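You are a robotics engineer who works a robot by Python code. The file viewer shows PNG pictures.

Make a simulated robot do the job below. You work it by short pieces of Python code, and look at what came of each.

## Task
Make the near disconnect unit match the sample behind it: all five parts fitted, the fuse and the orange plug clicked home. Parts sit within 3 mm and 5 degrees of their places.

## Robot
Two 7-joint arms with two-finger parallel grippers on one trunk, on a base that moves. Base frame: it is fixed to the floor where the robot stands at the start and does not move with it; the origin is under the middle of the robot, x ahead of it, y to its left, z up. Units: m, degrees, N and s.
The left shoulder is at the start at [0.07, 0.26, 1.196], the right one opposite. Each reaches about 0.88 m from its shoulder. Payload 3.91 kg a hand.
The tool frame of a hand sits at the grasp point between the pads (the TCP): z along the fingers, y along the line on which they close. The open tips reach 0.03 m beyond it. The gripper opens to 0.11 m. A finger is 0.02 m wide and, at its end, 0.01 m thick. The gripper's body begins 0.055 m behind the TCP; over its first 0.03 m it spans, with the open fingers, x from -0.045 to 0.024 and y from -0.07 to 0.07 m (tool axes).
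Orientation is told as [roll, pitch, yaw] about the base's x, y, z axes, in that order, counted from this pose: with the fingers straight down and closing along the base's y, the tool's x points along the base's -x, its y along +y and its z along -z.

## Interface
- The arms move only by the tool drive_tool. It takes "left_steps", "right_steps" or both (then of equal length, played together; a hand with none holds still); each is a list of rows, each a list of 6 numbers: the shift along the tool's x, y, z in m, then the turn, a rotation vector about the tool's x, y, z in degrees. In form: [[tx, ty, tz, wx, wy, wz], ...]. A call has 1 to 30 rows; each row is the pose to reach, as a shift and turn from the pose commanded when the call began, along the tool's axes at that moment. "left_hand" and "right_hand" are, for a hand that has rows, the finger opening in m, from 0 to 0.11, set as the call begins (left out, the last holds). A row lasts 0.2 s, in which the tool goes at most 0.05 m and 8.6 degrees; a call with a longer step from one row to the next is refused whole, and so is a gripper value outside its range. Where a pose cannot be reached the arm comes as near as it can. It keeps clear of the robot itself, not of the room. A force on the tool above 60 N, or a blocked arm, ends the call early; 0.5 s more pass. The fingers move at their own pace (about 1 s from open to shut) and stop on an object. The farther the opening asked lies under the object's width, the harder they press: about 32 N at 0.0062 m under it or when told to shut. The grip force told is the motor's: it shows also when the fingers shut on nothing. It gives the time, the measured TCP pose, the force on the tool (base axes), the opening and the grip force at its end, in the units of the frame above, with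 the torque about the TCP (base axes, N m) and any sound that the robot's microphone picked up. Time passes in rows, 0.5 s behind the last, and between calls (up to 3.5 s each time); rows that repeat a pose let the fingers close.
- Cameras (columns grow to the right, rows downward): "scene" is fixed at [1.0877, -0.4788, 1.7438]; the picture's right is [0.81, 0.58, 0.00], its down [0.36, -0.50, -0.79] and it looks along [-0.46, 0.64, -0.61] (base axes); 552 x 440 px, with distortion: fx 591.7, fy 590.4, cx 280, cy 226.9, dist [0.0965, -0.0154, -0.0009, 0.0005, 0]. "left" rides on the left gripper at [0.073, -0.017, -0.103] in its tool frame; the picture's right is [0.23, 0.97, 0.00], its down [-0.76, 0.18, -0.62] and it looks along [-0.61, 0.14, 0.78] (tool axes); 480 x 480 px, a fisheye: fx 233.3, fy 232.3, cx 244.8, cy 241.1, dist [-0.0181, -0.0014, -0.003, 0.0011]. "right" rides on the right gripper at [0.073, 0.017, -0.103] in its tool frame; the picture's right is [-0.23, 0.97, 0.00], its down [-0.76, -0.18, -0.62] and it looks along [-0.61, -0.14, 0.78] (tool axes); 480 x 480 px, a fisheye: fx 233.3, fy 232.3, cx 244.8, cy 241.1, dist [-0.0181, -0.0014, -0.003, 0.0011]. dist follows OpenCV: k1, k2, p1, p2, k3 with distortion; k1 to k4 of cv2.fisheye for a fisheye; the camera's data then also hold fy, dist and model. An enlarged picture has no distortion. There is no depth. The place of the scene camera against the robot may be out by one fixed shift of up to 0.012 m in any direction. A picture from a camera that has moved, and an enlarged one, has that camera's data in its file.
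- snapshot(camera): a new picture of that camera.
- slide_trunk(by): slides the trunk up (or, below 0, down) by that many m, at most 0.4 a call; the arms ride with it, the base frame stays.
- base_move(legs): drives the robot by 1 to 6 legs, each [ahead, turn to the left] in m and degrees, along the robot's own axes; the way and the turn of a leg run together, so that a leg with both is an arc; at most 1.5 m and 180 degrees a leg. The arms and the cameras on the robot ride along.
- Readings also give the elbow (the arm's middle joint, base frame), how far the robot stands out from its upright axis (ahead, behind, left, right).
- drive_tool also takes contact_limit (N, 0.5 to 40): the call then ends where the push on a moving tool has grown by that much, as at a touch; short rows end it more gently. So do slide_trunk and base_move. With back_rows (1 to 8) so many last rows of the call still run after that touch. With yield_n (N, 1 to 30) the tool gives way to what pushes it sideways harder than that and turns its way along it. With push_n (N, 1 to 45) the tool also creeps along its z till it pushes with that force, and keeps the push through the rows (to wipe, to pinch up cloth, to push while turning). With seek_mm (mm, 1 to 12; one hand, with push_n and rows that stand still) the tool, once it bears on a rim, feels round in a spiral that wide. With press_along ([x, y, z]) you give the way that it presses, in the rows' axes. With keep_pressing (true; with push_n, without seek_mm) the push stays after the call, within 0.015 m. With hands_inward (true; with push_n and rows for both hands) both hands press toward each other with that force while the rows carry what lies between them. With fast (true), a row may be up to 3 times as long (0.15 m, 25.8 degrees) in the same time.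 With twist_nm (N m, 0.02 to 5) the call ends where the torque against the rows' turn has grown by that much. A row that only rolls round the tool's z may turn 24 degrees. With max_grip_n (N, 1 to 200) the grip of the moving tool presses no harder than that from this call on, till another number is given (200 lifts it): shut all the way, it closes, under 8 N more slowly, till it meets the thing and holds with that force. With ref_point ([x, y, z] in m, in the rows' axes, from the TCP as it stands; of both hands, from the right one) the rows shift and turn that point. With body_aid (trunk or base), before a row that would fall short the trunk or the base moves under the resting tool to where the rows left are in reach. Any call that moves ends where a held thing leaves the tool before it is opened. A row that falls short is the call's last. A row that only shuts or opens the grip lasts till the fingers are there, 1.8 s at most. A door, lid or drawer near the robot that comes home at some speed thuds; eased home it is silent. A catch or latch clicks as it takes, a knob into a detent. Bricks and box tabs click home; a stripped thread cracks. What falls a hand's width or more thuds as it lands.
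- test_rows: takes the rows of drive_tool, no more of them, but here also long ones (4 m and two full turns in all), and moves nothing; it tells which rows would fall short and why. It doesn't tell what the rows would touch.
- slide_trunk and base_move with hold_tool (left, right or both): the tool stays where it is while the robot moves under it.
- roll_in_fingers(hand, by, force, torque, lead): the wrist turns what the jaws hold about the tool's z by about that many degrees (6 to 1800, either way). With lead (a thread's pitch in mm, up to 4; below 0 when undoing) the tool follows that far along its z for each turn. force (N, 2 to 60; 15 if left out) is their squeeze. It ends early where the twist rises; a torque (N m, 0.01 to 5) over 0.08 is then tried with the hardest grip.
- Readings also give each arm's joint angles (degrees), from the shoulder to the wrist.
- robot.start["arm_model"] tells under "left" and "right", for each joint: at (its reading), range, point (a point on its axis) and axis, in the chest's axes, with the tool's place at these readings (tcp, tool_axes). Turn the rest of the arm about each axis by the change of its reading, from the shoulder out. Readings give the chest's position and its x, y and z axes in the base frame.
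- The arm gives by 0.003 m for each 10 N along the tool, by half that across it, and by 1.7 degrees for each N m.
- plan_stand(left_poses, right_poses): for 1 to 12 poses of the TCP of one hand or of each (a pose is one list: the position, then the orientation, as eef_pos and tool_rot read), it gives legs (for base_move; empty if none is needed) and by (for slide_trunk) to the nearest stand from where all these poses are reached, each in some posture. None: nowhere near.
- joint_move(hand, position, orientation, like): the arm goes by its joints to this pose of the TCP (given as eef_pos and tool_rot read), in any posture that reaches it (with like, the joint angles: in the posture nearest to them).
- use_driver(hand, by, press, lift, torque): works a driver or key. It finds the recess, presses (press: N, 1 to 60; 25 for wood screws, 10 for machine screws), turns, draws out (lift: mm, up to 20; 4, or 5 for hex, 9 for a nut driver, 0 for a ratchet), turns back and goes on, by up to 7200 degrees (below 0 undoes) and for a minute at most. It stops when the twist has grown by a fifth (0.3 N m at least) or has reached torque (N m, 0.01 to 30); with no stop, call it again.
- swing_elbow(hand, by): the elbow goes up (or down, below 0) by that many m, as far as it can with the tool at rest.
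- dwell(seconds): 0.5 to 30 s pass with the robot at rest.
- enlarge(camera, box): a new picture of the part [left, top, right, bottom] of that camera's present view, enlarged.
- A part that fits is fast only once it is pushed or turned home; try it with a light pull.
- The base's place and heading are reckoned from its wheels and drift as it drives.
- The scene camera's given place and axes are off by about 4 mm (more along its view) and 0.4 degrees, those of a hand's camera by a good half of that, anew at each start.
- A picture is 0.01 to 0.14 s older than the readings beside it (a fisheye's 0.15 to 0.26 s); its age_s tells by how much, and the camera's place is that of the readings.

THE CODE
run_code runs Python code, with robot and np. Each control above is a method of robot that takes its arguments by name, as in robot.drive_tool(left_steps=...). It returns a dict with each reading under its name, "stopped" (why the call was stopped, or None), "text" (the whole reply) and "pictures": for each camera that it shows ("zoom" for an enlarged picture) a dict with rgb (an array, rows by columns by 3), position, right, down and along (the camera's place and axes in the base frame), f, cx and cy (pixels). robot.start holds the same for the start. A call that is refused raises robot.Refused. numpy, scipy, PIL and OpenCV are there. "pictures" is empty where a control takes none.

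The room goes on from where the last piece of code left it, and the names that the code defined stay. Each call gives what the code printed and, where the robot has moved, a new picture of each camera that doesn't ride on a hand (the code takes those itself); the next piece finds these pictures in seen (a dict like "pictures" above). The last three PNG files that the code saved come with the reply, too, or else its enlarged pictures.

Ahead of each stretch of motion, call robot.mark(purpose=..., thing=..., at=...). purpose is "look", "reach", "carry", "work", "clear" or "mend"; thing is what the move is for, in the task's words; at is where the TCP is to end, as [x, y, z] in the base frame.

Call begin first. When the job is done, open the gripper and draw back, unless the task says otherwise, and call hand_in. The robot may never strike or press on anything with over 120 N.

Request:
begin()

```text
The code runs in /workdir/runs/start0.
time: 0.0
left_eef_pos: [0.4208, 0.456, 1.1339]
left_tool_rot: [0.0, 0.0, 0.1]
left_ft_force: [-1.1, 0.6, 0.2]
left_wrist_torque: [0.01, 0.0, 0.0]
left_grip_width: 0.1098
left_grasp_force: 0.0
left_joint angles: [-17.1, 137.8, 14.4, 113.7, -60.1, 36.8, 137.5]
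left_elbow: [0.1847, 0.507, 1.4579]
right_eef_pos: [0.3161, 0.0184, 1.1224]
right_tool_rot: [0.0, 0.1, 0.0]
right_ft_force: [-0.1, 0.8, 0.1]
right_wrist_torque: [-0.03, 0.02, -0.01]
right_grip_width: 0.1102
right_grasp_force: 0.1
right_joint angles: [119.2, -2.7, -77.1, 120.1, -83.6, 30.6, -142.1]
right_elbow: [0.3958, -0.2113, 1.3882]
trunk travel left (down, up): [-0.706, 0.234]
robot x, y, heading: [-0.0031, 0.0016, 0.0]
stands out: [0.479, 0.284, 0.591, 0.323]
chest position: [0.0009, -0.0005, 1.1957]
chest axes: [[1.0, 0.0, -0.0001], [0.0, 1.0, -0.0002], [0.0001, 0.0002, 1.0]]
at 0 s; pictures: scene
```

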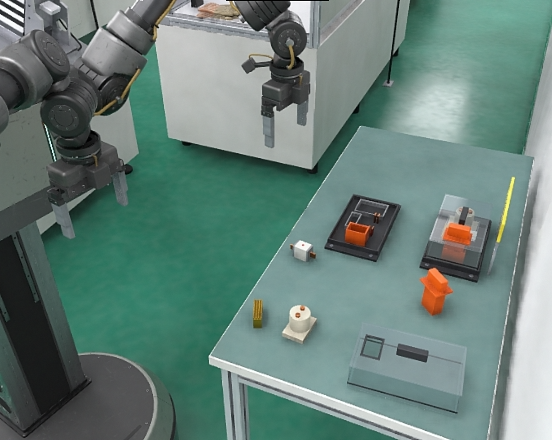

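```python
print(robot.start.keys())
print(robot.start['text'] if 'text' in robot.start else '')
print(robot.start['arm_model'])
from PIL import Image
def save(p,name,scale=1):
    im=Image.fromarray(np.asarray(p['rgb']).astype(np.uint8))
    if scale!=1: im=im.resize((int(im.width*scale),int(im.height*scale)),Image.LANCZOS)
    im.save(name)
r=robot.enlarge(camera='scene',box=[315,180,415,280]); z1=r['pictures']['zoom']; print({k:(v if k!='rgb' else v.shape) for k,v in z1.items()}); save(z1,'z1.png')
r=robot.enlarge(camera='scene',box=[405,185,505,285]); z2=r['pictures']['zoom'];save(z2,'z2.png')
r=robot.enlarge(camera='scene',box=[230,230,350,350]); z3=r['pictures']['zoom'];save(z3,'z3.png')
print(r['text'])
```

```text
dict_keys(['stopped', 'text', 'time', 'left_eef_pos', 'left_tool_rot', 'left_ft_force', 'left_wrist_torque', 'left_grip_width', 'left_grasp_force', 'left_joint angles', 'left_elbow', 'right_eef_pos', 'right_tool_rot', 'right_ft_force', 'right_wrist_torque', 'right_grip_width', 'right_grasp_force', 'right_joint angles', 'right_elbow', 'trunk travel left (down, up)', 'robot x, y, heading', 'stands out', 'chest position', 'chest axes', 'pictures', 'arm_model'])
time: 0.0
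left_eef_pos: [0.4208, 0.456, 1.1339]
left_tool_rot: [0.0, 0.0, 0.1]
left_ft_force: [-1.1, 0.6, 0.2]
left_wrist_torque: [0.01, 0.0, 0.0]
left_grip_width: 0.1098
left_grasp_force: 0.0
left_joint angles: [-17.1, 137.8, 14.4, 113.7, -60.1, 36.8, 137.5]
left_elbow: [0.1847, 0.507, 1.4579]
right_eef_pos: [0.3161, 0.0184, 1.1224]
right_tool_rot: [0.0, 0.1, 0.0]
right_ft_force: [-0.1, 0.8, 0.1]
right_wrist_torque: [-0.03, 0.02, -0.01]
right_grip_width: 0.1102
right_grasp_force: 0.1
right_joint angles: [119.2, -2.7, -77.1, 120.1, -83.6, 30.6, -142.1]
right_elbow: [0.3958, -0.2113, 1.3882]
trunk travel left (down, up): [-0.706, 0.234]
robot x, y, heading: [-0.0031, 0.0016, 0.0]
stands out: [0.479, 0.284, 0.591, 0.323]
chest position: [0.0009, -0.0005, 1.1957]
chest axes: [[1.0, 0.0, -0.0001], [0.0, 1.0, -0.0002], [0.0001, 0.0002, 1.0]]
{'left': {'at': [-17.1, 137.82, 14.38, 113.66, -60.11, 36.77, 137.52], 'range': [[-66.0, 170.0], [-23.0, 147.0], [-147.0, 147.0], [2.0, 144.0], [-84.0, 84.0], [-115.0, 115.0], [-172.0, 172.0]], 'point': [[0.0698, 0.1875, 0.0001], [0.0698, 0.2599, 0.0001], [0.0946, 0.3361, 0.0806], [0.1825, 0.5082, 0.2643], [0.3877, 0.4233, 0.1903], [0.422, 0.4547, 0.1282], [0.422, 0.4547, 0.0732]], 'axis': [[0.0, -1.0, -0.0002], [0.9558, 0.0001, -0.2939], [-0.2178, -0.6713, -0.7085], [0.0463, 0.718, -0.6945], [-0.5907, -0.541, -0.5986], [-0.6753, 0.7375, -0.0001], [-0.0001, 0.0, 1.0]], 'slides': [False, False, False, False, False, False, False], 'tcp': [0.422, 0.4547, -0.0618], 'tool_axes': [[-1.0, 0.0, -0.0001], [0.0, 1.0, 0.0], [0.0001, 0.0, -1.0]]}, 'right': {'at': [119.22, -2.69, -77.07, 120.14, -83.65, 30.57, -142.05], 'range': [[-66.0, 170.0], [-23.0, 147.0], [-147.0, 147.0], [2.0, 144.0], [-84.0, 84.0], [-115.0, 115.0], [-172.0, 172.0]], 'point': [[0.0698, -0.188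, 0.0], [0.0698, -0.2604, 0.0], [0.1688, -0.2551, 0.0554], [0.3951, -0.2125, 0.19], [0.2846, -0.0062, 0.1837], [0.3157, 0.0181, 0.1169], [0.3157, 0.0181, 0.0619]], 'axis': [[0.0, -1.0, -0.0002], [0.4883, 0.0002, -0.8727], [0.8717, 0.0467, 0.4877], [-0.4667, -0.2237, 0.8556], [0.679, 0.5293, 0.5088], [-0.6149, 0.7886, 0.0001], [0.0001, 0.0003, -1.0]], 'slides': [False, False, False, False, False, False, False], 'tcp': [0.3157, 0.0181, -0.0731], 'tool_axes': [[-1.0, 0.0, -0.0001], [0.0, 1.0, 0.0003], [0.0001, 0.0003, -1.0]]}}
{'position': array([ 1.0877, -0.4788,  1.7438]), 'right': array([0.8111, 0.5849, 0.    ]), 'down': array([ 0.3588, -0.4976, -0.7897]), 'along': array([-0.4619,  0.6405, -0.6135]), 'f': 2619.0, 'cx': -98.7, 'cy': 207.5, 'age_s': 0.072, 'rgb': (443, 552, 3)}
3.69 times; it has an f, cx and cy of its own
at 0 s; pictures: z1.png, z2.png, z3.png
```

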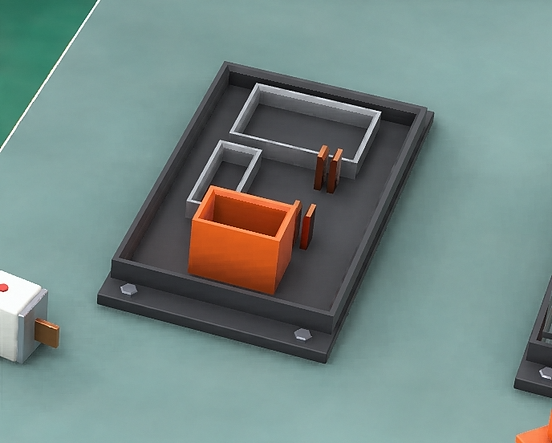

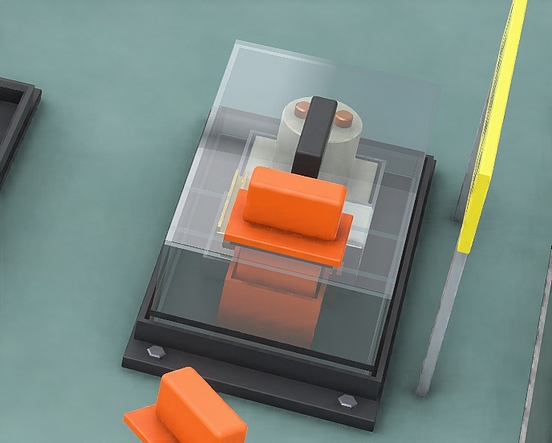

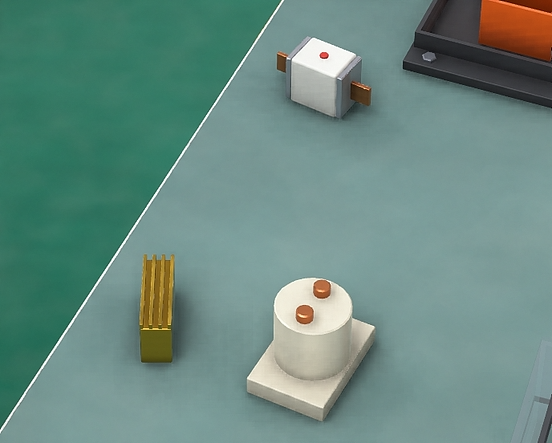

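```python
r=robot.enlarge(camera='scene',box=[335,305,480,425]); z4=r['pictures']['zoom'];save(z4,'z4.png',1.6)
r=robot.enlarge(camera='scene',box=[395,255,475,325]); z5=r['pictures']['zoom'];save(z5,'z5.png',1.6)
r=robot.snapshot(camera='left'); L0=r['pictures']['left']
r=robot.snapshot(camera='right'); R0=r['pictures']['right']
print({k:(v if k!='rgb' else v.shape) for k,v in R0.items()})
print({k:(v if k!='rgb' else v.shape) for k,v in robot.start['pictures']['scene'].items()})
Image.fromarray(np.hstack([L0['rgb'],R0['rgb']]).astype(np.uint8)).resize((1440,720),Image.LANCZOS).save('h.png')
```

```text
{'position': array([0.2414, 0.0357, 1.2257]), 'right': array([2.264e-01, 9.740e-01, 6.000e-04]), 'down': array([ 0.7617, -0.1774,  0.6231]), 'along': array([ 0.607 , -0.1406, -0.7821]), 'f': 233.3, 'cx': 244.8, 'cy': 241.1, 'fy': 232.3, 'dist': array([-0.0181, -0.0014, -0.003 ,  0.0011]), 'model': 'fisheye', 'age_s': 0.193, 'rgb': (480, 480, 3)}
{'position': array([ 1.0877, -0.4788,  1.7438]), 'right': array([0.8111, 0.5849, 0.    ]), 'down': array([ 0.3588, -0.4976, -0.7897]), 'along': array([-0.4619,  0.6405, -0.6135]), 'f': 591.7, 'cx': 280.0, 'cy': 226.9, 'fy': 590.4, 'dist': array([ 0.0965, -0.0154, -0.0009,  0.0005,  0.    ]), 'model': 'radial', 'age_s': 0.072, 'rgb': (440, 552, 3)}
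at 0 s; pictures: z4.png, z5.png, h.png
```

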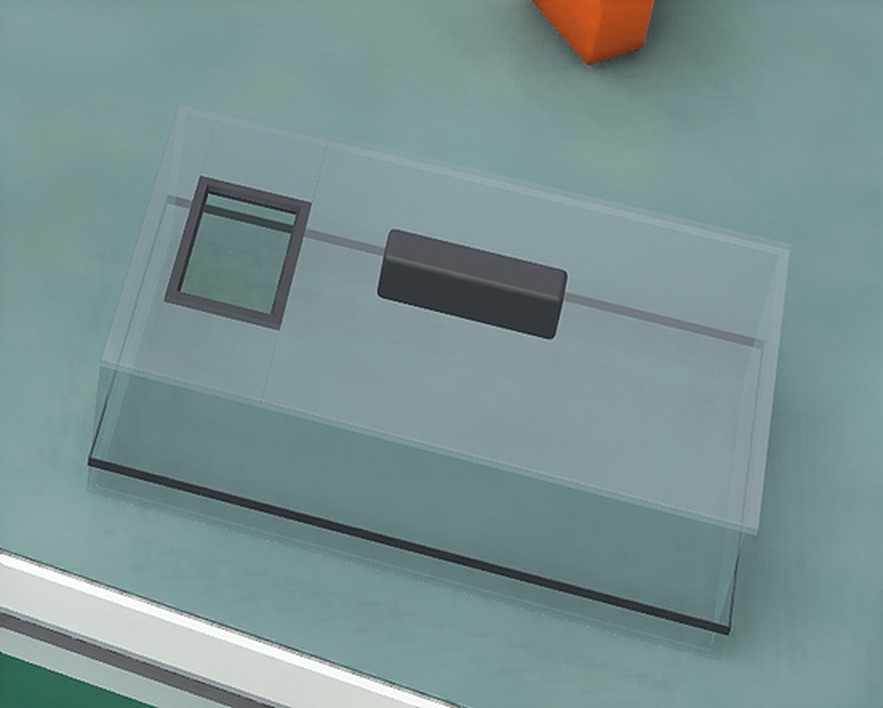

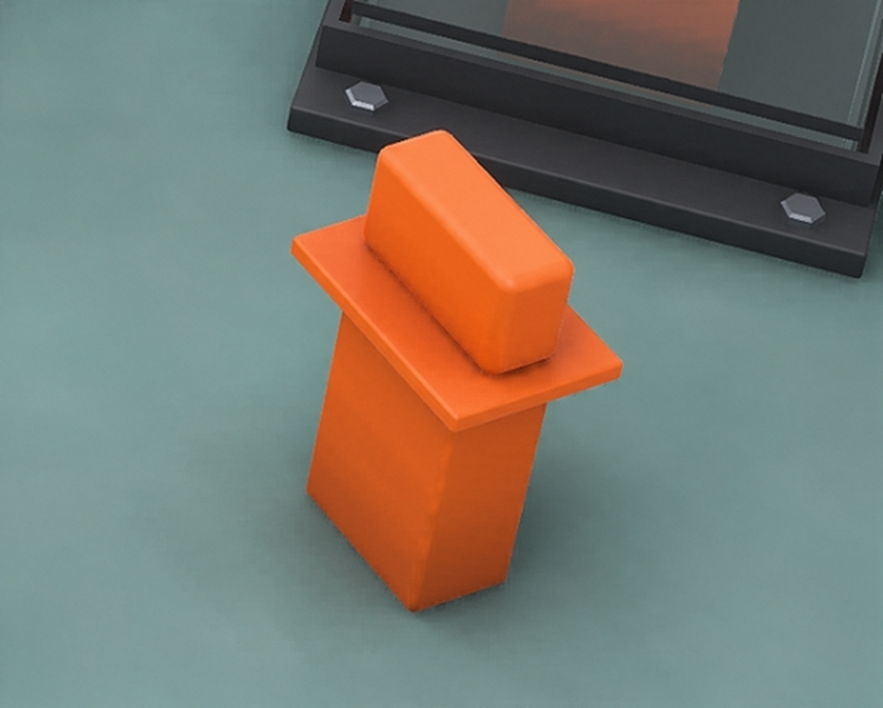

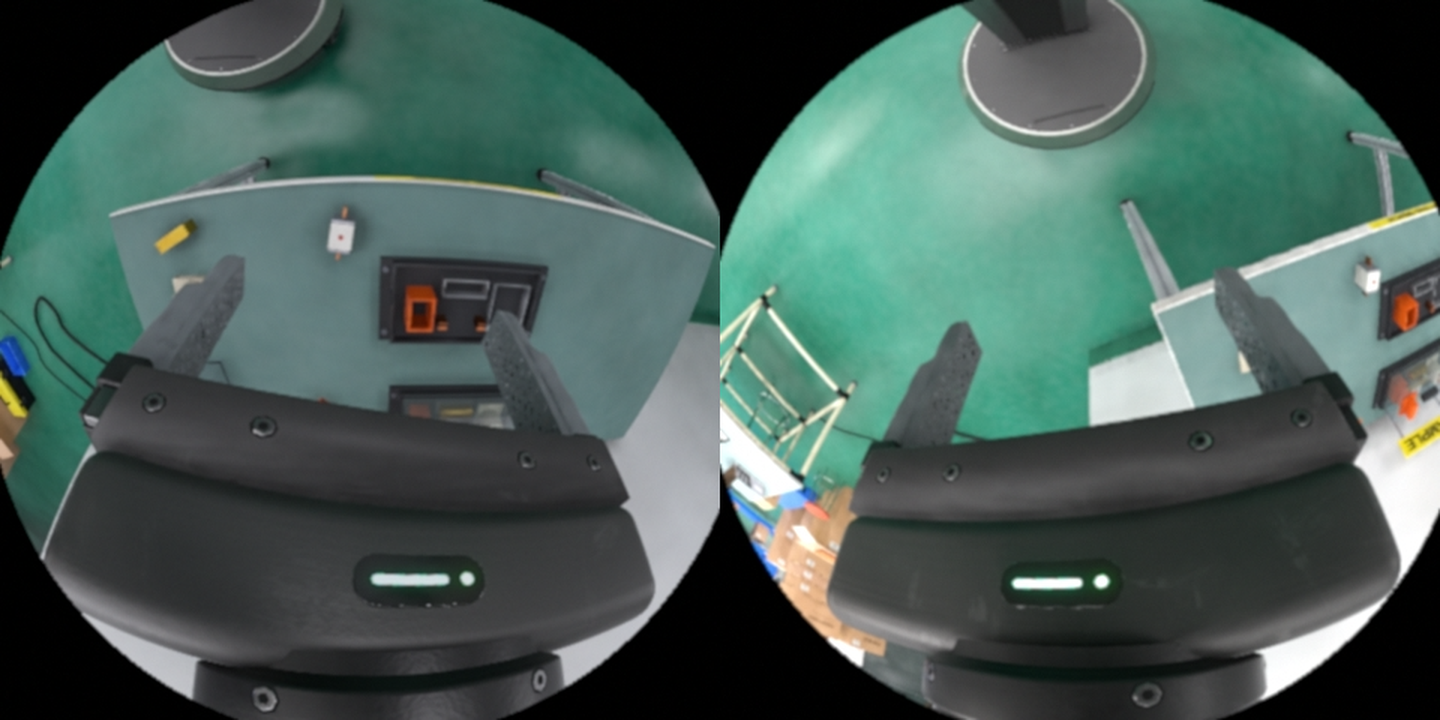

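```python
print({k:(v if k!='rgb' else v.shape) for k,v in L0.items()})
def zoom(cam,box,name=None,scale=1.8):
    r=robot.enlarge(camera=cam,box=box); z=r['pictures']['zoom']
    z['scale']=scale
    if name: save(z,name,scale)
    print(name,z['rgb'].shape,z['f'],z['cx'],z['cy'],r['text'][:40])
    return z
l1=zoom('left',[245,150,375,250],'l1.png')
l2=zoom('left',[85,115,265,215],'l2.png')
l3=zoom('right',[400,140,480,320],'l3.png')
print({k:(v if k!='rgb' else v.shape) for k,v in l1.items()})
```

```text
{'position': array([0.3485, 0.4377, 1.2379]), 'right': array([-0.2278,  0.9737,  0.0011]), 'down': array([0.7613, 0.1773, 0.6237]), 'along': array([ 0.6071,  0.1429, -0.7817]), 'f': 233.3, 'cx': 244.8, 'cy': 241.1, 'fy': 232.3, 'dist': array([-0.0181, -0.0014, -0.003 ,  0.0011]), 'model': 'fisheye', 'age_s': 0.24, 'rgb': (480, 480, 3)}
l1.png (480, 480, 3) 714.4 -1.0 393.2 3.06 times; it has an f, cx and cy of it
l2.png (480, 480, 3) 452.2 436.0 438.1 1.94 times; it has an f, cx and cy of it
l3.png (480, 480, 3) 173.9 106.9 372.7 0.75 times; it has an f, cx and cy of it
{'position': array([0.3485, 0.4377, 1.2379]), 'right': array([-0.2278,  0.9737,  0.0011]), 'down': array([0.7613, 0.1773, 0.6237]), 'along': array([ 0.6071,  0.1429, -0.7817]), 'f': 714.4, 'cx': -1.0, 'cy': 393.2, 'age_s': 0.24, 'rgb': (480, 480, 3), 'scale': 1.8}
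at 0 s; pictures: l1.png, l2.png, l3.png
```

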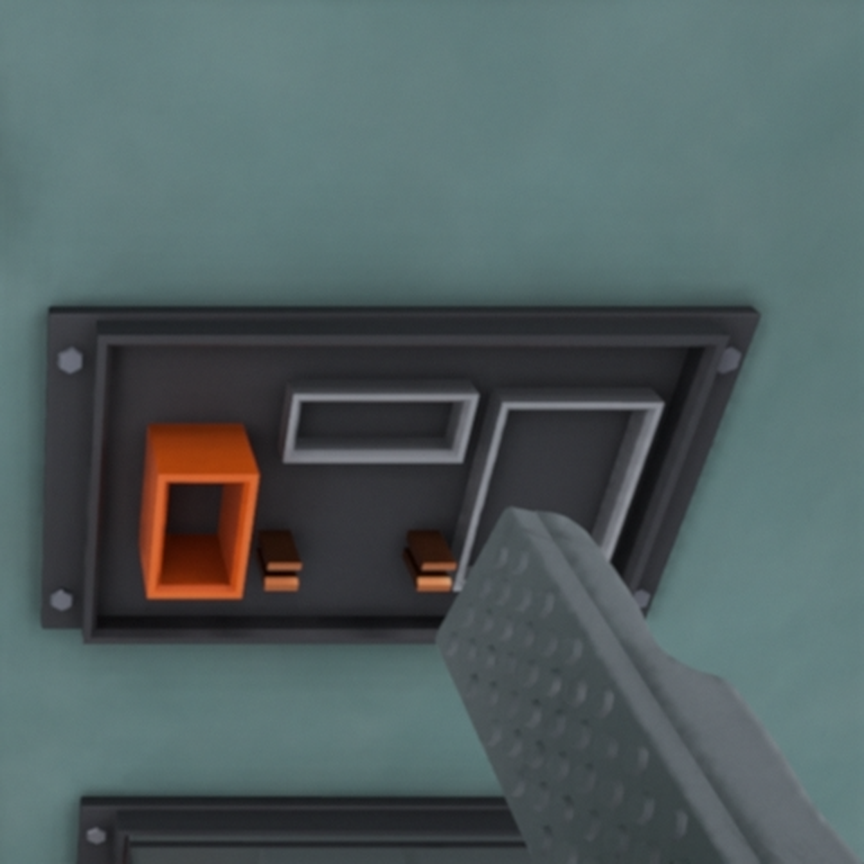

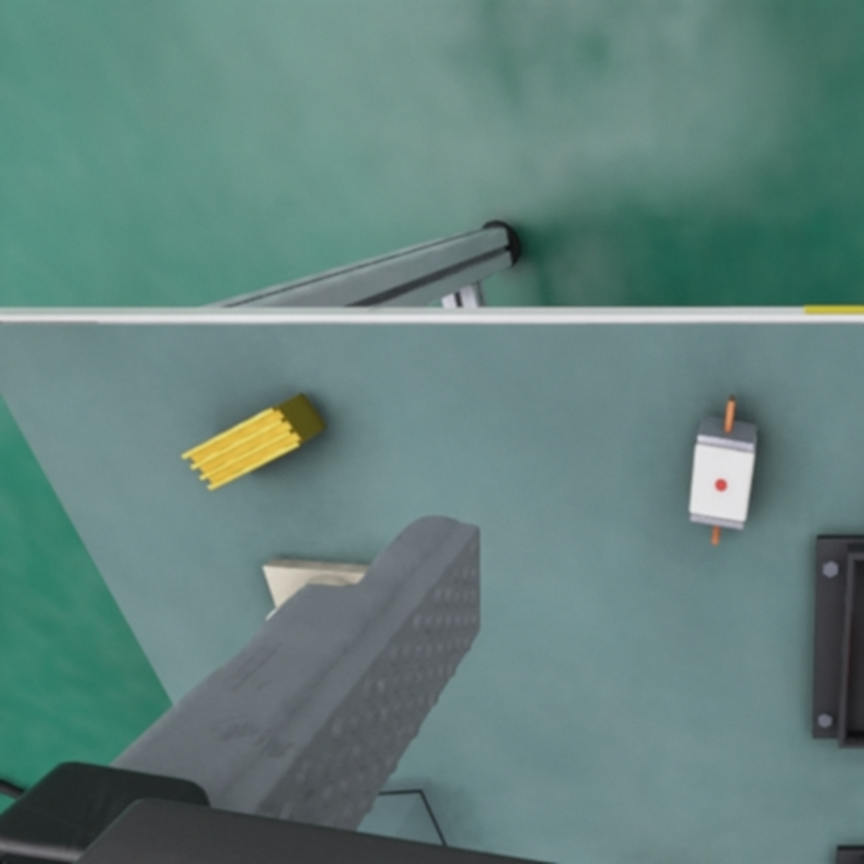

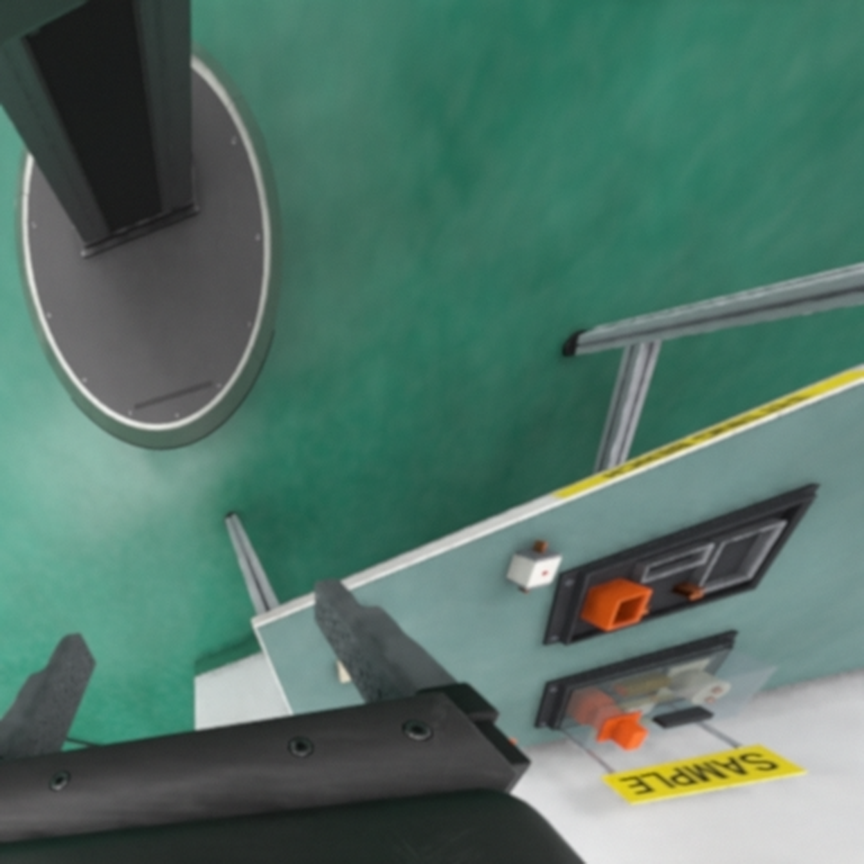

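```python
import cv2
from scipy.spatial.transform import Rotation as Rot
from scipy.optimize import least_squares
np.set_printoptions(precision=4,suppress=True,linewidth=150)
for z,s in ((z1,1),(z2,1),(z3,1),(z4,1.6),(z5,1.6)): z['scale']=s
def camR(p):
    M=np.array([p['right'],p['down'],p['along']]).T
    U,S,V=np.linalg.svd(M); return U@V
def ray(p,u,v):
    s=p.get('scale',1); u=(u+.5)/s-.5; v=(v+.5)/s-.5
    if 'dist' in p:
        K=np.array([[p['f'],0,p['cx']],[0,p.get('fy',p['f']),p['cy']],[0,0,1]])
        pt=np.array([[[u,v]]],float)
        if p['model']=='fisheye': x,y=cv2.fisheye.undistortPoints(pt,K,np.array(p['dist'],float))[0,0]
        else: x,y=cv2.undistortPoints(pt,K,np.array(p['dist'],float))[0,0]
    else: x=(u-p['cx'])/p['f']; y=(v-p['cy'])/p['f']
    d=camR(p)@np.array([x,y,1]); return np.array(p['position'],float),d/np.linalg.norm(d)
def proj(p,P):
    P=np.atleast_2d(P).astype(float); c=(P-np.array(p['position']))@camR(p)
    if 'dist' in p:
        K=np.array([[p['f'],0,p['cx']],[0,p.get('fy',p['f']),p['cy']],[0,0,1]])
        if p['model']=='fisheye': uv=cv2.fisheye.projectPoints(c[None],np.zeros(3),np.zeros(3),K,np.array(p['dist'],float))[0][0]
        else: uv=cv2.projectPoints(c,np.zeros(3),np.zeros(3),K,np.array(p['dist'],float))[0][:,0]
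    else: uv=c[:,:2]/c[:,2:]*p['f']+np.array([p['cx'],p['cy']])
    s=p.get('scale',1); return (uv+.5)*s-.5
def onz(p,u,v,z):
    o,d=ray(p,u,v); return o+d*(z-o[2])/d[2]
def tri(*obs):
    A=np.zeros((3,3));b=np.zeros(3);rs=[ray(*o) for o in obs]
    for o,d in rs:
        M=np.eye(3)-np.outer(d,d);A+=M;b+=M@o
    P=np.linalg.solve(A,b)
    return P,np.array([np.linalg.norm(np.cross(P-o,d)) for o,d in rs])
print('boltA',tri((z1,128,289),(l1,69,360)),tri((z1,128,289),(l3,568,583)),tri((l1,69,360),(l3,568,583)))
print('boltB',tri((z1,302,334),(l1,61,599)))
print('fuse dot',tri((z3,324,55.5),(l2,721,485)),tri((l3,545,573),(l2,721,485)))
print('sock1',tri((z1,190,220),(l1,158,475)))
print('sock2',tri((z1,279,241),(l1,147,597)))
print('sock3',tri((z1,297,205),(l1,242,597)))
print('sock4',tri((z1,211,186),(l1,258,475)))
print('pocket',tri((z1,258,84),(l1,663,403)),tri((z1,230,132),(l1,500,403)))
print('table corner',tri((robot.start['pictures']['scene'],209,357),(L0,110/1.5,214/1.5),(l3,252,620)))
```

```text
boltA (array([0.5277, 0.508 , 0.8076]), array([0.0042, 0.0042])) (array([0.5313, 0.5078, 0.8091]), array([0.0022, 0.0022])) (array([0.5268, 0.5039, 0.8093]), array([0.003, 0.003]))
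boltB (array([0.626 , 0.5311, 0.8073]), array([0.0039, 0.0039]))
fuse dot (array([0.4874, 0.4407, 0.8348]), array([0.0045, 0.0045])) (array([0.4856, 0.4369, 0.8378]), array([0.0027, 0.0027]))
sock1 (array([0.5457, 0.5425, 0.843 ]), array([0.0033, 0.0033]))
sock2 (array([0.5951, 0.5543, 0.8429]), array([0.0038, 0.0038]))
sock3 (array([0.5874, 0.5887, 0.8426]), array([0.0039, 0.0039]))
sock4 (array([0.5387, 0.5769, 0.8419]), array([0.0038, 0.0038]))
pocket (array([0.4921, 0.718 , 0.8125]), array([0.0035, 0.0035])) (array([0.5049, 0.6601, 0.8154]), array([0.0042, 0.0042]))
table corner (array([0.5029, 0.0743, 0.792 ]), array([0.0067, 0.0031, 0.0044]))
at 0 s; pictures: none, as the robot has not moved
```

```python
s1=zoom('scene',[430,195,490,255],'s1.png',2)
s2=zoom('scene',[272,295,327,350],'s2.png',2)
s3=zoom('right',[440,235,478,290],'s3.png',2)
```

```text
s1.png (443, 552, 3) 4387.5 -1045.9 235.2 7.42 times; it has an f, cx and cy of it
s2.png (443, 552, 3) 4784.0 118.7 -551.2 8.09 times; it has an f, cx and cy of it
s3.png (480, 480, 3) 865.0 -983.4 104.2 3.71 times; it has an f, cx and cy of it
at 0 s; pictures: s1.png, s2.png, s3.png
```

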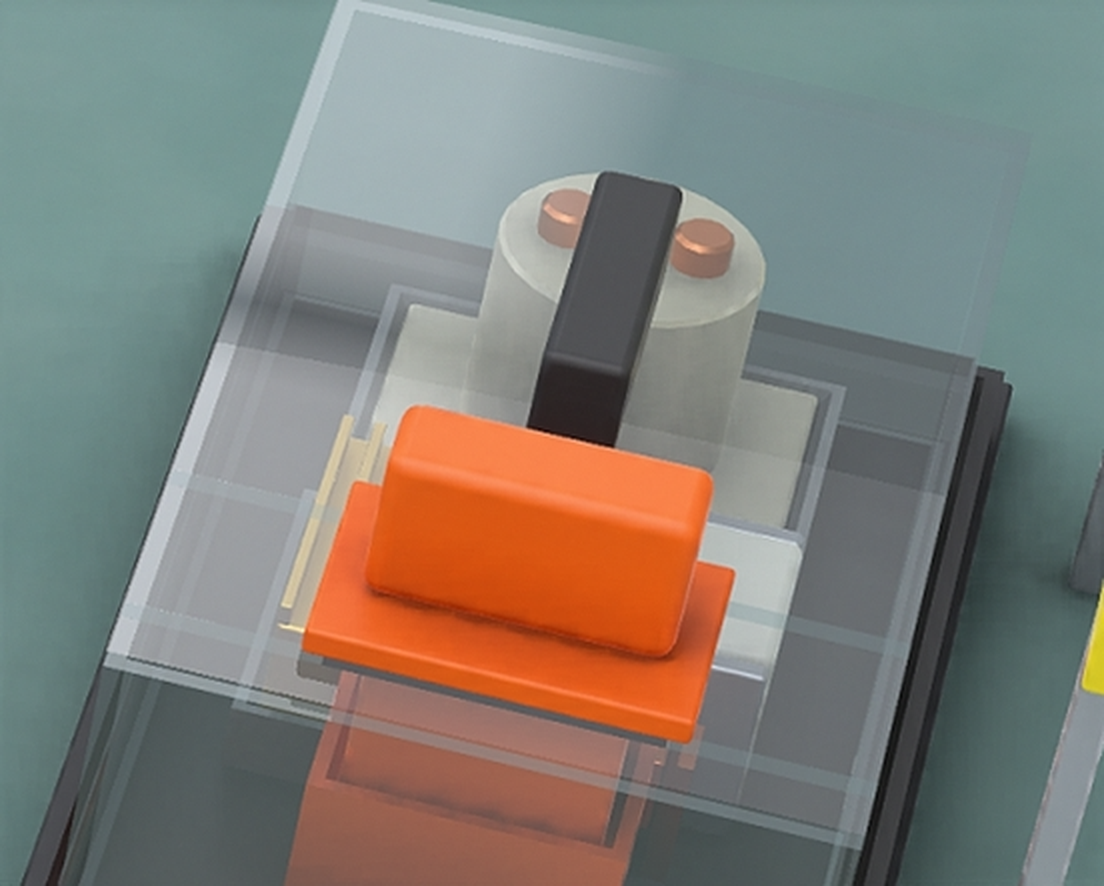

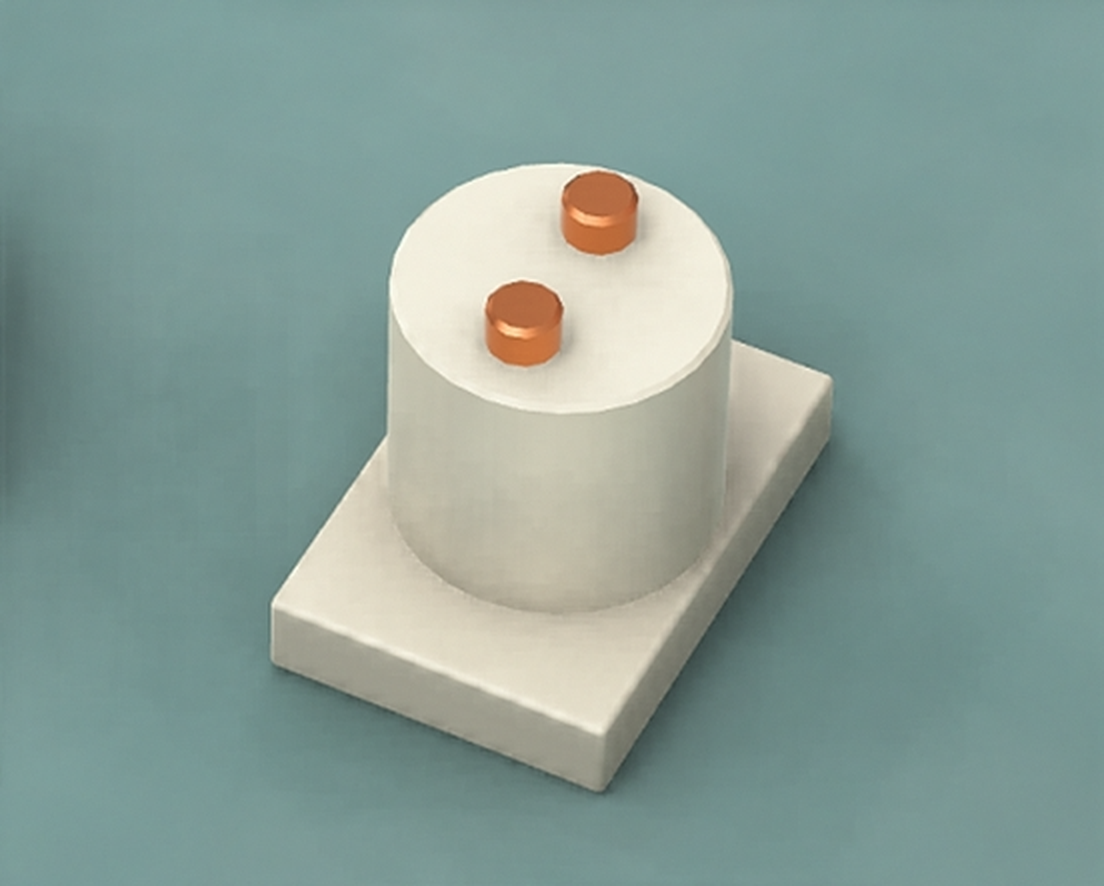

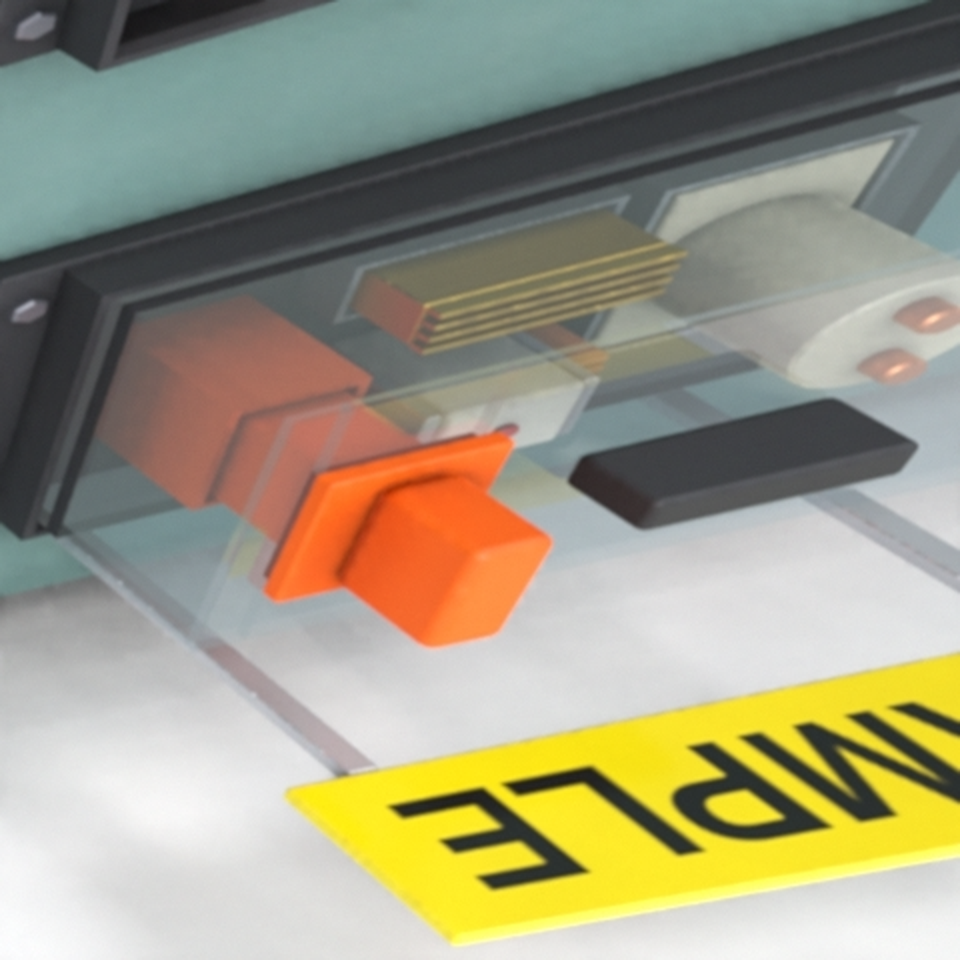

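```python
s4=zoom('scene',[278,226,328,276],'s4.png',2)
s5=zoom('scene',[233,289,283,339],'s5.png',2)
s6=zoom('scene',[330,192,398,262],'s6.png',2.4)
```

```text
s4.png (443, 552, 3) 5233.7 72.8 7.8 8.85 times; it has an f, cx and cy of it
s5.png (443, 552, 3) 5259.3 471.0 -552.7 8.89 times; it has an f, cx and cy of it
s6.png (443, 552, 3) 3741.9 -253.5 220.5 6.32 times; it has an f, cx and cy of it
at 0 s; pictures: s4.png, s5.png, s6.png
```

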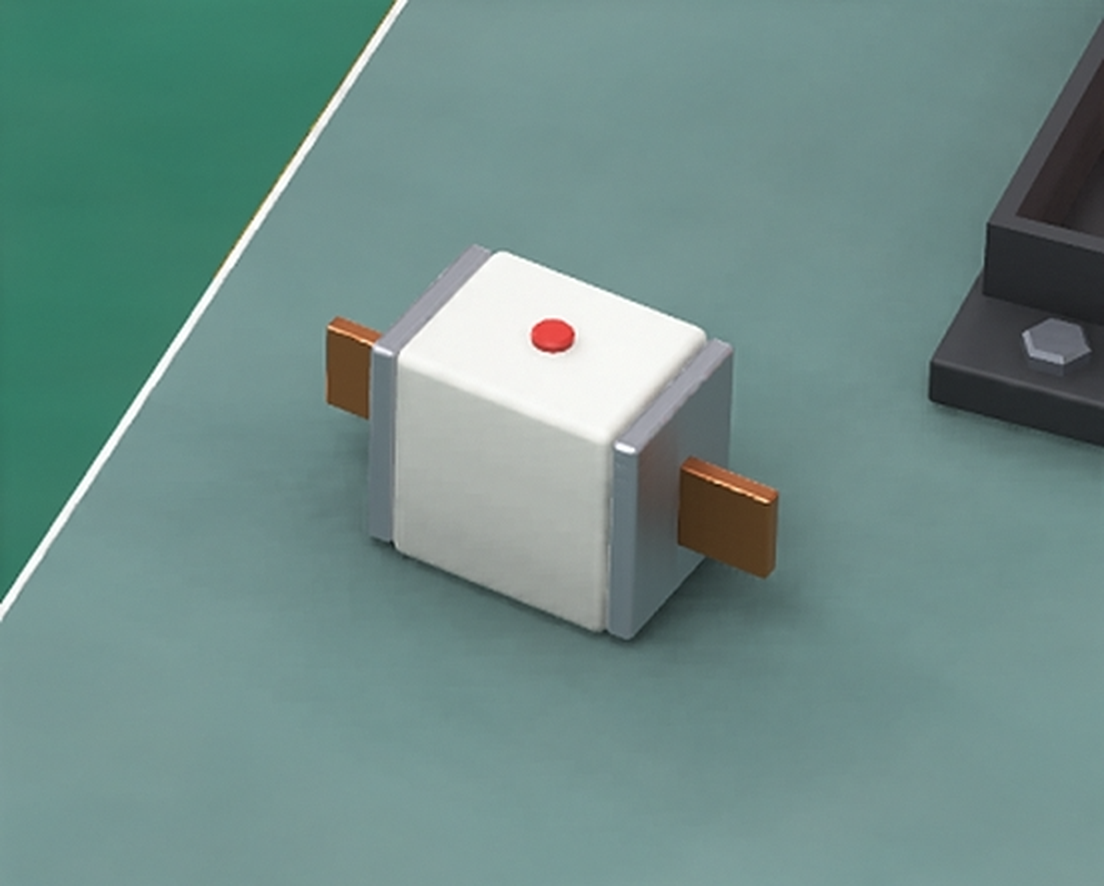

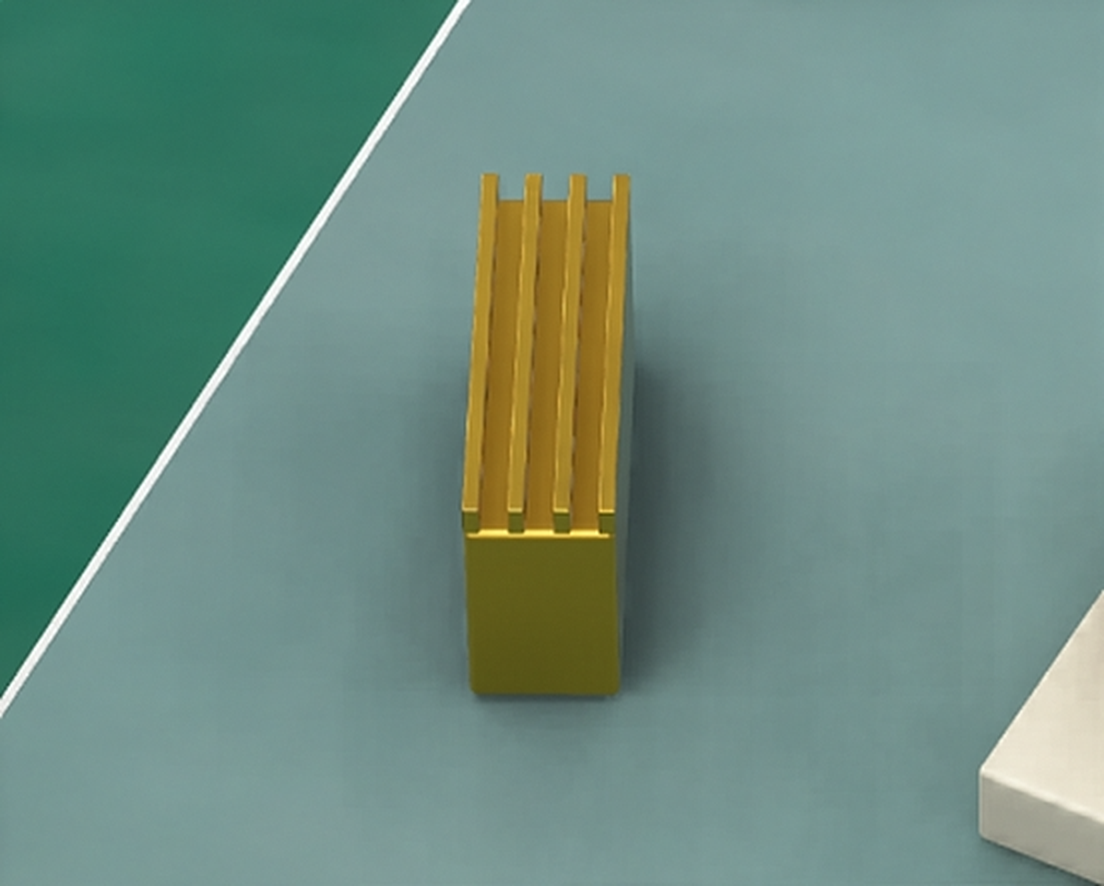

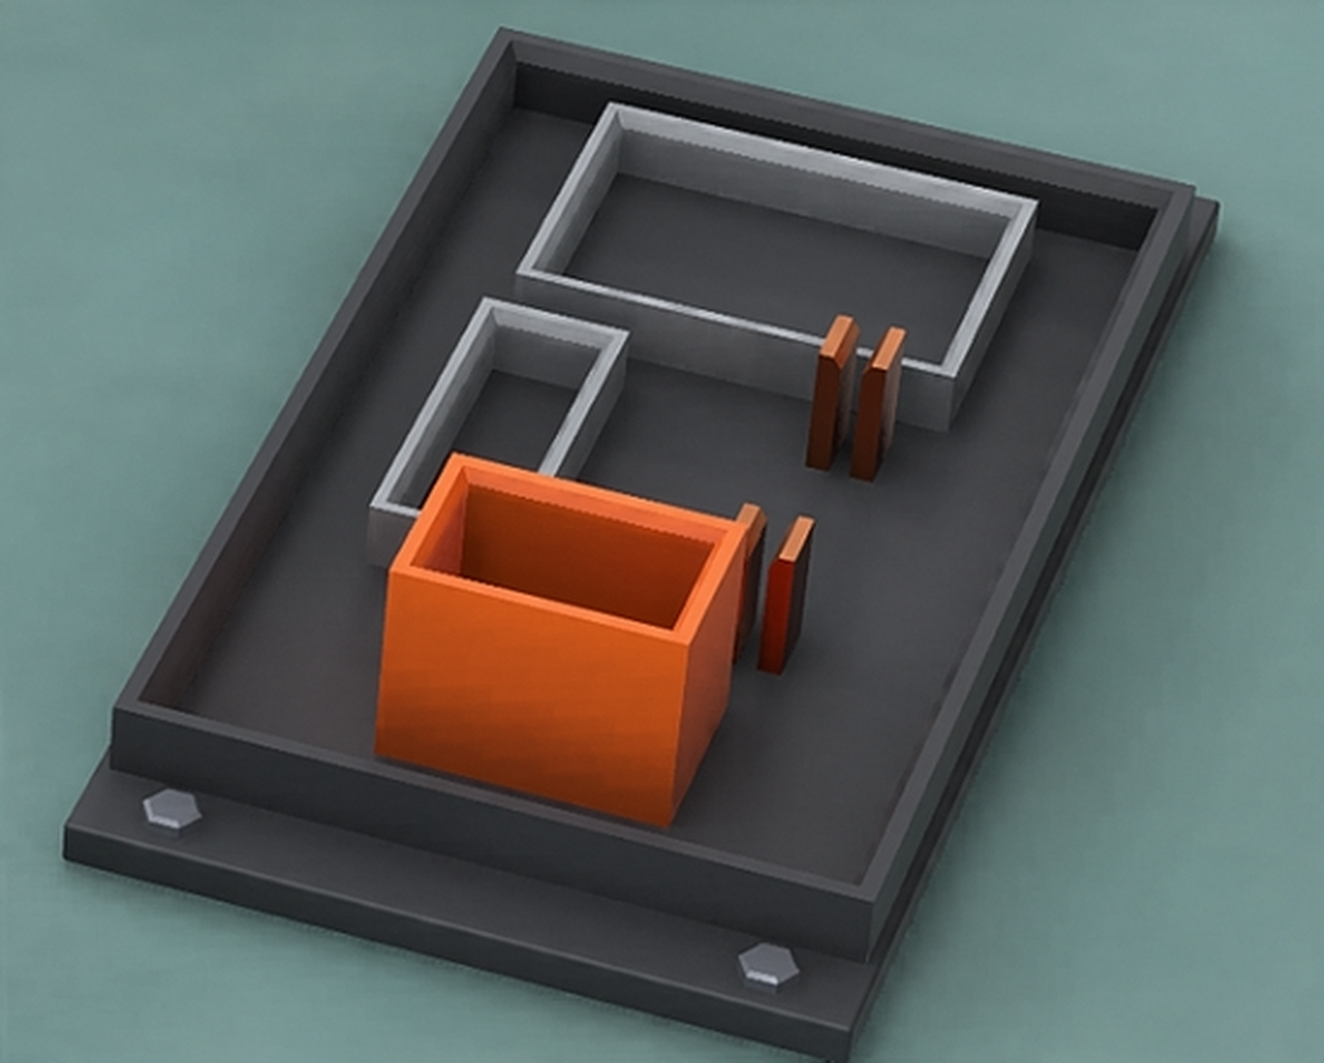

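```python
def Rz(a):
    a=np.radians(a);return np.array([[np.cos(a),-np.sin(a),0],[np.sin(a),np.cos(a),0],[0,0,1]])
def fit(obs,init,ZT,show=True):
    names=list(init)
    def res(x):
        d=dict(zip(names,x));out=[]
        for pic,expr,uv in obs:
            P=Rz(d['th'])@np.array(eval(expr,{},d))/1000+np.array([d['x'],d['y'],ZT])
            out+=list(proj(pic,P)[0]-uv)
        return np.array(out)
    s=least_squares(res,[init[n] for n in names],x_scale=[0.001 if n in 'xy' else 1 for n in names])
    d=dict(zip(names,s.x))
    if show: print({k:round(float(v),4 if k in 'xy' else 1) for k,v in d.items()},'rms',np.sqrt(np.mean(s.fun**2)).round(2))
    return d
unit_obs=[(s6,'-ru,-rv,rh',(115,707)),(s6,'ru,-rv,rh',(873,902)),(s6,'ru,rv,rh',(1195,186)),(s6,'-ru,rv,rh',(501,27)),
(s6,'-ru,-rv,ph',(111,768)),(s6,'ru,-rv,ph',(868,960)),
(s6,'-pu,-pv,ph',(65,824)),(s6,'pu,-pv,ph',(852,1031)),(s6,'pu,pv,ph',(1220,202)),(s6,'-pu,-pv,0',(64,858)),
(s6,'cu-ca,cv-cb,ch',(517,271)),(s6,'cu+ca,cv-cb,ch',(953,376)),(s6,'cu+ca,cv+cb,ch',(1038,201)),(s6,'cu-ca,cv+cb,ch',(610,102)),(s6,'cu+ca,cv-cb,ph',(948,430)),
(s6,'eu-ea,ev-eb,ch',(369,505)),(s6,'eu+ea,ev+eb,ch',(630,331)),(s6,'eu-ea,ev+eb,ch',(485,297)),
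(s6,'su-sa,sv-sb,sh',(389,570)),(s6,'su+sa,sv-sb,sh',(687,644)),(s6,'su+sa,sv+sb,sh',(747,524)),(s6,'su-sa,sv+sb,sh',(454,453)),(s6,'su-sa,sv-sb,ph',(375,753)),(s6,'su+sa,sv-sb,ph',(667,827)),
(s6,'fu-fa,fv+fi,ph',(807,465)),(s6,'fu-fg,fv+fi,ph',(829,470)),(s6,'fu+fg,fv+fi,ph',(850,476)),(s6,'fu+fa,fv+fi,ph',(872,481)),
(s6,'fu-fa,fv+fi,fh',(820,348)),(s6,'fu-fa,fv+fo,fh',(838,316)),(s6,'fu+fa,fv+fo,fh',(905,329)),(s6,'fu+fa,fv+fi,fh',(888,367)),
(s6,'fu+fg,fv-fo,ph',(758,668)),(s6,'fu+fa,fv-fo,ph',(781,674)),(s6,'fu+fa,fv-fo,fh',(794,561)),(s6,'fu+fa,fv-fi,fh',(815,519)),
]
unit_init=dict(x=.55,y=.62,th=13,ru=62,rv=105,rh=20,ph=8,pu=64,pv=120,cu=0,cv=65,ca=40,cb=28,ch=20,eu=-30,ev=0,ea=13,eb=30,su=0,sv=-70,sa=25,sb=18,sh=45,fu=25,fv=0,fa=6,fg=2,fi=22,fo=32,fh=35)
ZT=0.798
U=fit(unit_obs,unit_init,ZT)
res_obs=[(s5,'-a,-b,h',(463,512)),(s5,'a,-b,h',(615,512)),(s5,'a,b,h',(630,174)),(s5,'-a,b,h',(481,174)),(s5,'-a,-b,0',(470,696)),(s5,'a,-b,0',(620,696))]
RS=fit(res_obs,dict(x=.5,y=.2,th=35,a=9,b=25,h=30),ZT)
con_obs=[(s2,'-a,-b,h',(271,602)),(s2,'a,-b,h',(604,735)),(s2,'a,b,h',(834,376)),(s2,'-a,-b,0',(271,664)),(s2,'a,-b,0',(602,797)),(s2,'a,b,0',(832,437)),
(s2,'0,-t,H2',(525,304)),(s2,'0,t,H2',(600,193)),(s2,'0,0,H',(561,287))]
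CN=fit(con_obs,dict(x=.6,y=.2,th=5,a=24,b=35,h=12,t=11,H=55,H2=60),ZT)
fuse_obs=[(s4,'-a,-b,h',(372,346)),(s4,'a,-b,h',(635,451)),(s4,'a,b,h',(735,345)),(s4,'-a,b,h',(474,243)),(s4,'-a,-b,0',(369,538)),(s4,'a,-b,0',(629,642)),
(s4,'L,-t,h2',(771,502)),(s4,'L,t,h2',(780,489)),(s4,'L,-t,h1',(767,578)),(s4,'-L,-t,h2',(326,328)),(s4,'-L,-t,h1',(327,402)),(s4,'-L,t,h2',(338,317)),(s4,'a,-t,h1',(679,543)),(s4,'0,0,hd',(553,333))]
FU=fit(fuse_obs,dict(x=.49,y=.44,th=10,a=20,b=14,h=36,L=33,t=1.5,h1=12,h2=26,hd=37),ZT)
plug_obs=[(z5,'-fa,-fb,f2',(292,239)),(z5,'fa,-fb,f2',(456,419)),(z5,'fa,fb,f2',(623,361)),(z5,'fa,-fb,f1',(455,433)),(z5,'fa,fb,f1',(621,377)),(z5,'-fa,-fb,f1',(292,254)),
(z5,'-a,-b,0',(306,491)),(z5,'a,-b,0',(414,613)),(z5,'a,b,0',(507,581)),
(z5,'-ha,-hb,H',(378,148)),(z5,'-ha,hb,H',(445,127)),(z5,'ha,hb,H',(577,263)),(z5,'ha,-hb,H',(508,288)),(z5,'ha,-hb,f2',(492,378)),(z5,'-ha,-hb,f2',(363,241))]
PL=fit(plug_obs,dict(x=.8,y=.45,th=-30,fa=28,fb=20,f1=70,f2=74,a=21,b=13,ha=22,hb=8,H=100),ZT)
cov_obs=[(z4,'-a,-b,h',(101,362)),(z4,'a,-b,h',(757,534)),(z4,'a,b,h',(791,245)),(z4,'-a,b,h',(179,103)),(z4,'-a,-b,0',(86,490)),(z4,'a,-b,0',(722,660)),
(z4,'wu-wa,wv-wb,h+1',(164,300)),(z4,'wu+wa,wv-wb,h+1',(279,328)),(z4,'wu+wa,wv+wb,h+1',(311,202)),(z4,'wu-wa,wv+wb,h+1',(200,176)),
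(z4,'hu-ha,-hb,h',(377,296)),(z4,'hu+ha,-hb,h',(555,340)),(z4,'hu+ha,hb,H',(568,270)),(z4,'hu-ha,hb,H',(390,228)),(z4,'hu-ha,-hb,H',(383,257)),(z4,'hu+ha,-hb,H',(563,300))]
CV=fit(cov_obs,dict(x=.85,y=.22,th=20,a=100,b=58,h=70,wu=-70,wv=0,wa=18,wb=25,hu=0,ha=25,hb=6,H=90),ZT)
S0=robot.start['pictures']['scene']
for uv in [(209,357),(360,126),(533,156),(497,439)]: print(onz(S0,*uv,ZT))
```

```text
{'x': 0.5531, 'y': 0.636, 'th': 13.0, 'ru': 63.9, 'rv': 105.9, 'rh': 20.4, 'ph': 7.4, 'pu': 66.2, 'pv': 122.4, 'cu': -0.3, 'cv': 65.2, 'ca': 39.2, 'cb': 28.0, 'ch': 19.0, 'eu': -29.4, 'ev': -4.3, 'ea': 13.2, 'eb': 32.3, 'su': -0.3, 'sv': -68.2, 'sa': 25.0, 'sb': 17.1, 'sh': 45.6, 'fu': 25.0, 'fv': -4.9, 'fa': 5.9, 'fg': 1.9, 'fi': 23.0, 'fo': 34.4, 'fh': 31.8} rms 0.94
{'x': 0.5267, 'y': 0.2177, 'th': 35.5, 'a': 9.0, 'b': 28.2, 'h': 31.8} rms 0.42
{'x': 0.617, 'y': 0.2452, 'th': 8.2, 'a': 24.0, 'b': 35.1, 'h': 11.8, 't': 11.0, 'H': 49.4, 'H2': 56.5} rms 0.6
{'x': 0.4893, 'y': 0.4461, 'th': 3.8, 'a': 20.8, 'b': 13.4, 'h': 34.2, 'L': 35.1, 't': 1.4, 'h1': 9.4, 'h2': 23.0, 'hd': 36.4} rms 1.1
{'x': 0.8156, 'y': 0.4667, 'th': -30.5, 'fa': 29.6, 'fb': 20.9, 'f1': 66.2, 'f2': 70.7, 'a': 20.3, 'b': 12.0, 'ha': 23.1, 'hb': 8.3, 'H': 97.3} rms 1.23
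{'x': 0.8526, 'y': 0.2614, 'th': 17.4, 'a': 100.8, 'b': 58.6, 'h': 64.2, 'wu': -68.7, 'wv': -0.9, 'wa': 18.5, 'wb': 27.6, 'hu': 4.9, 'ha': 28.1, 'hb': 5.8, 'H': 84.9} rms 1.15
[0.5105 0.0762 0.798 ]
[0.271  1.1076 0.798 ]
[0.7903 1.2376 0.798 ]
[1.0398 0.238  0.798 ]
at 0 s; pictures: none, as the robot has not moved
```

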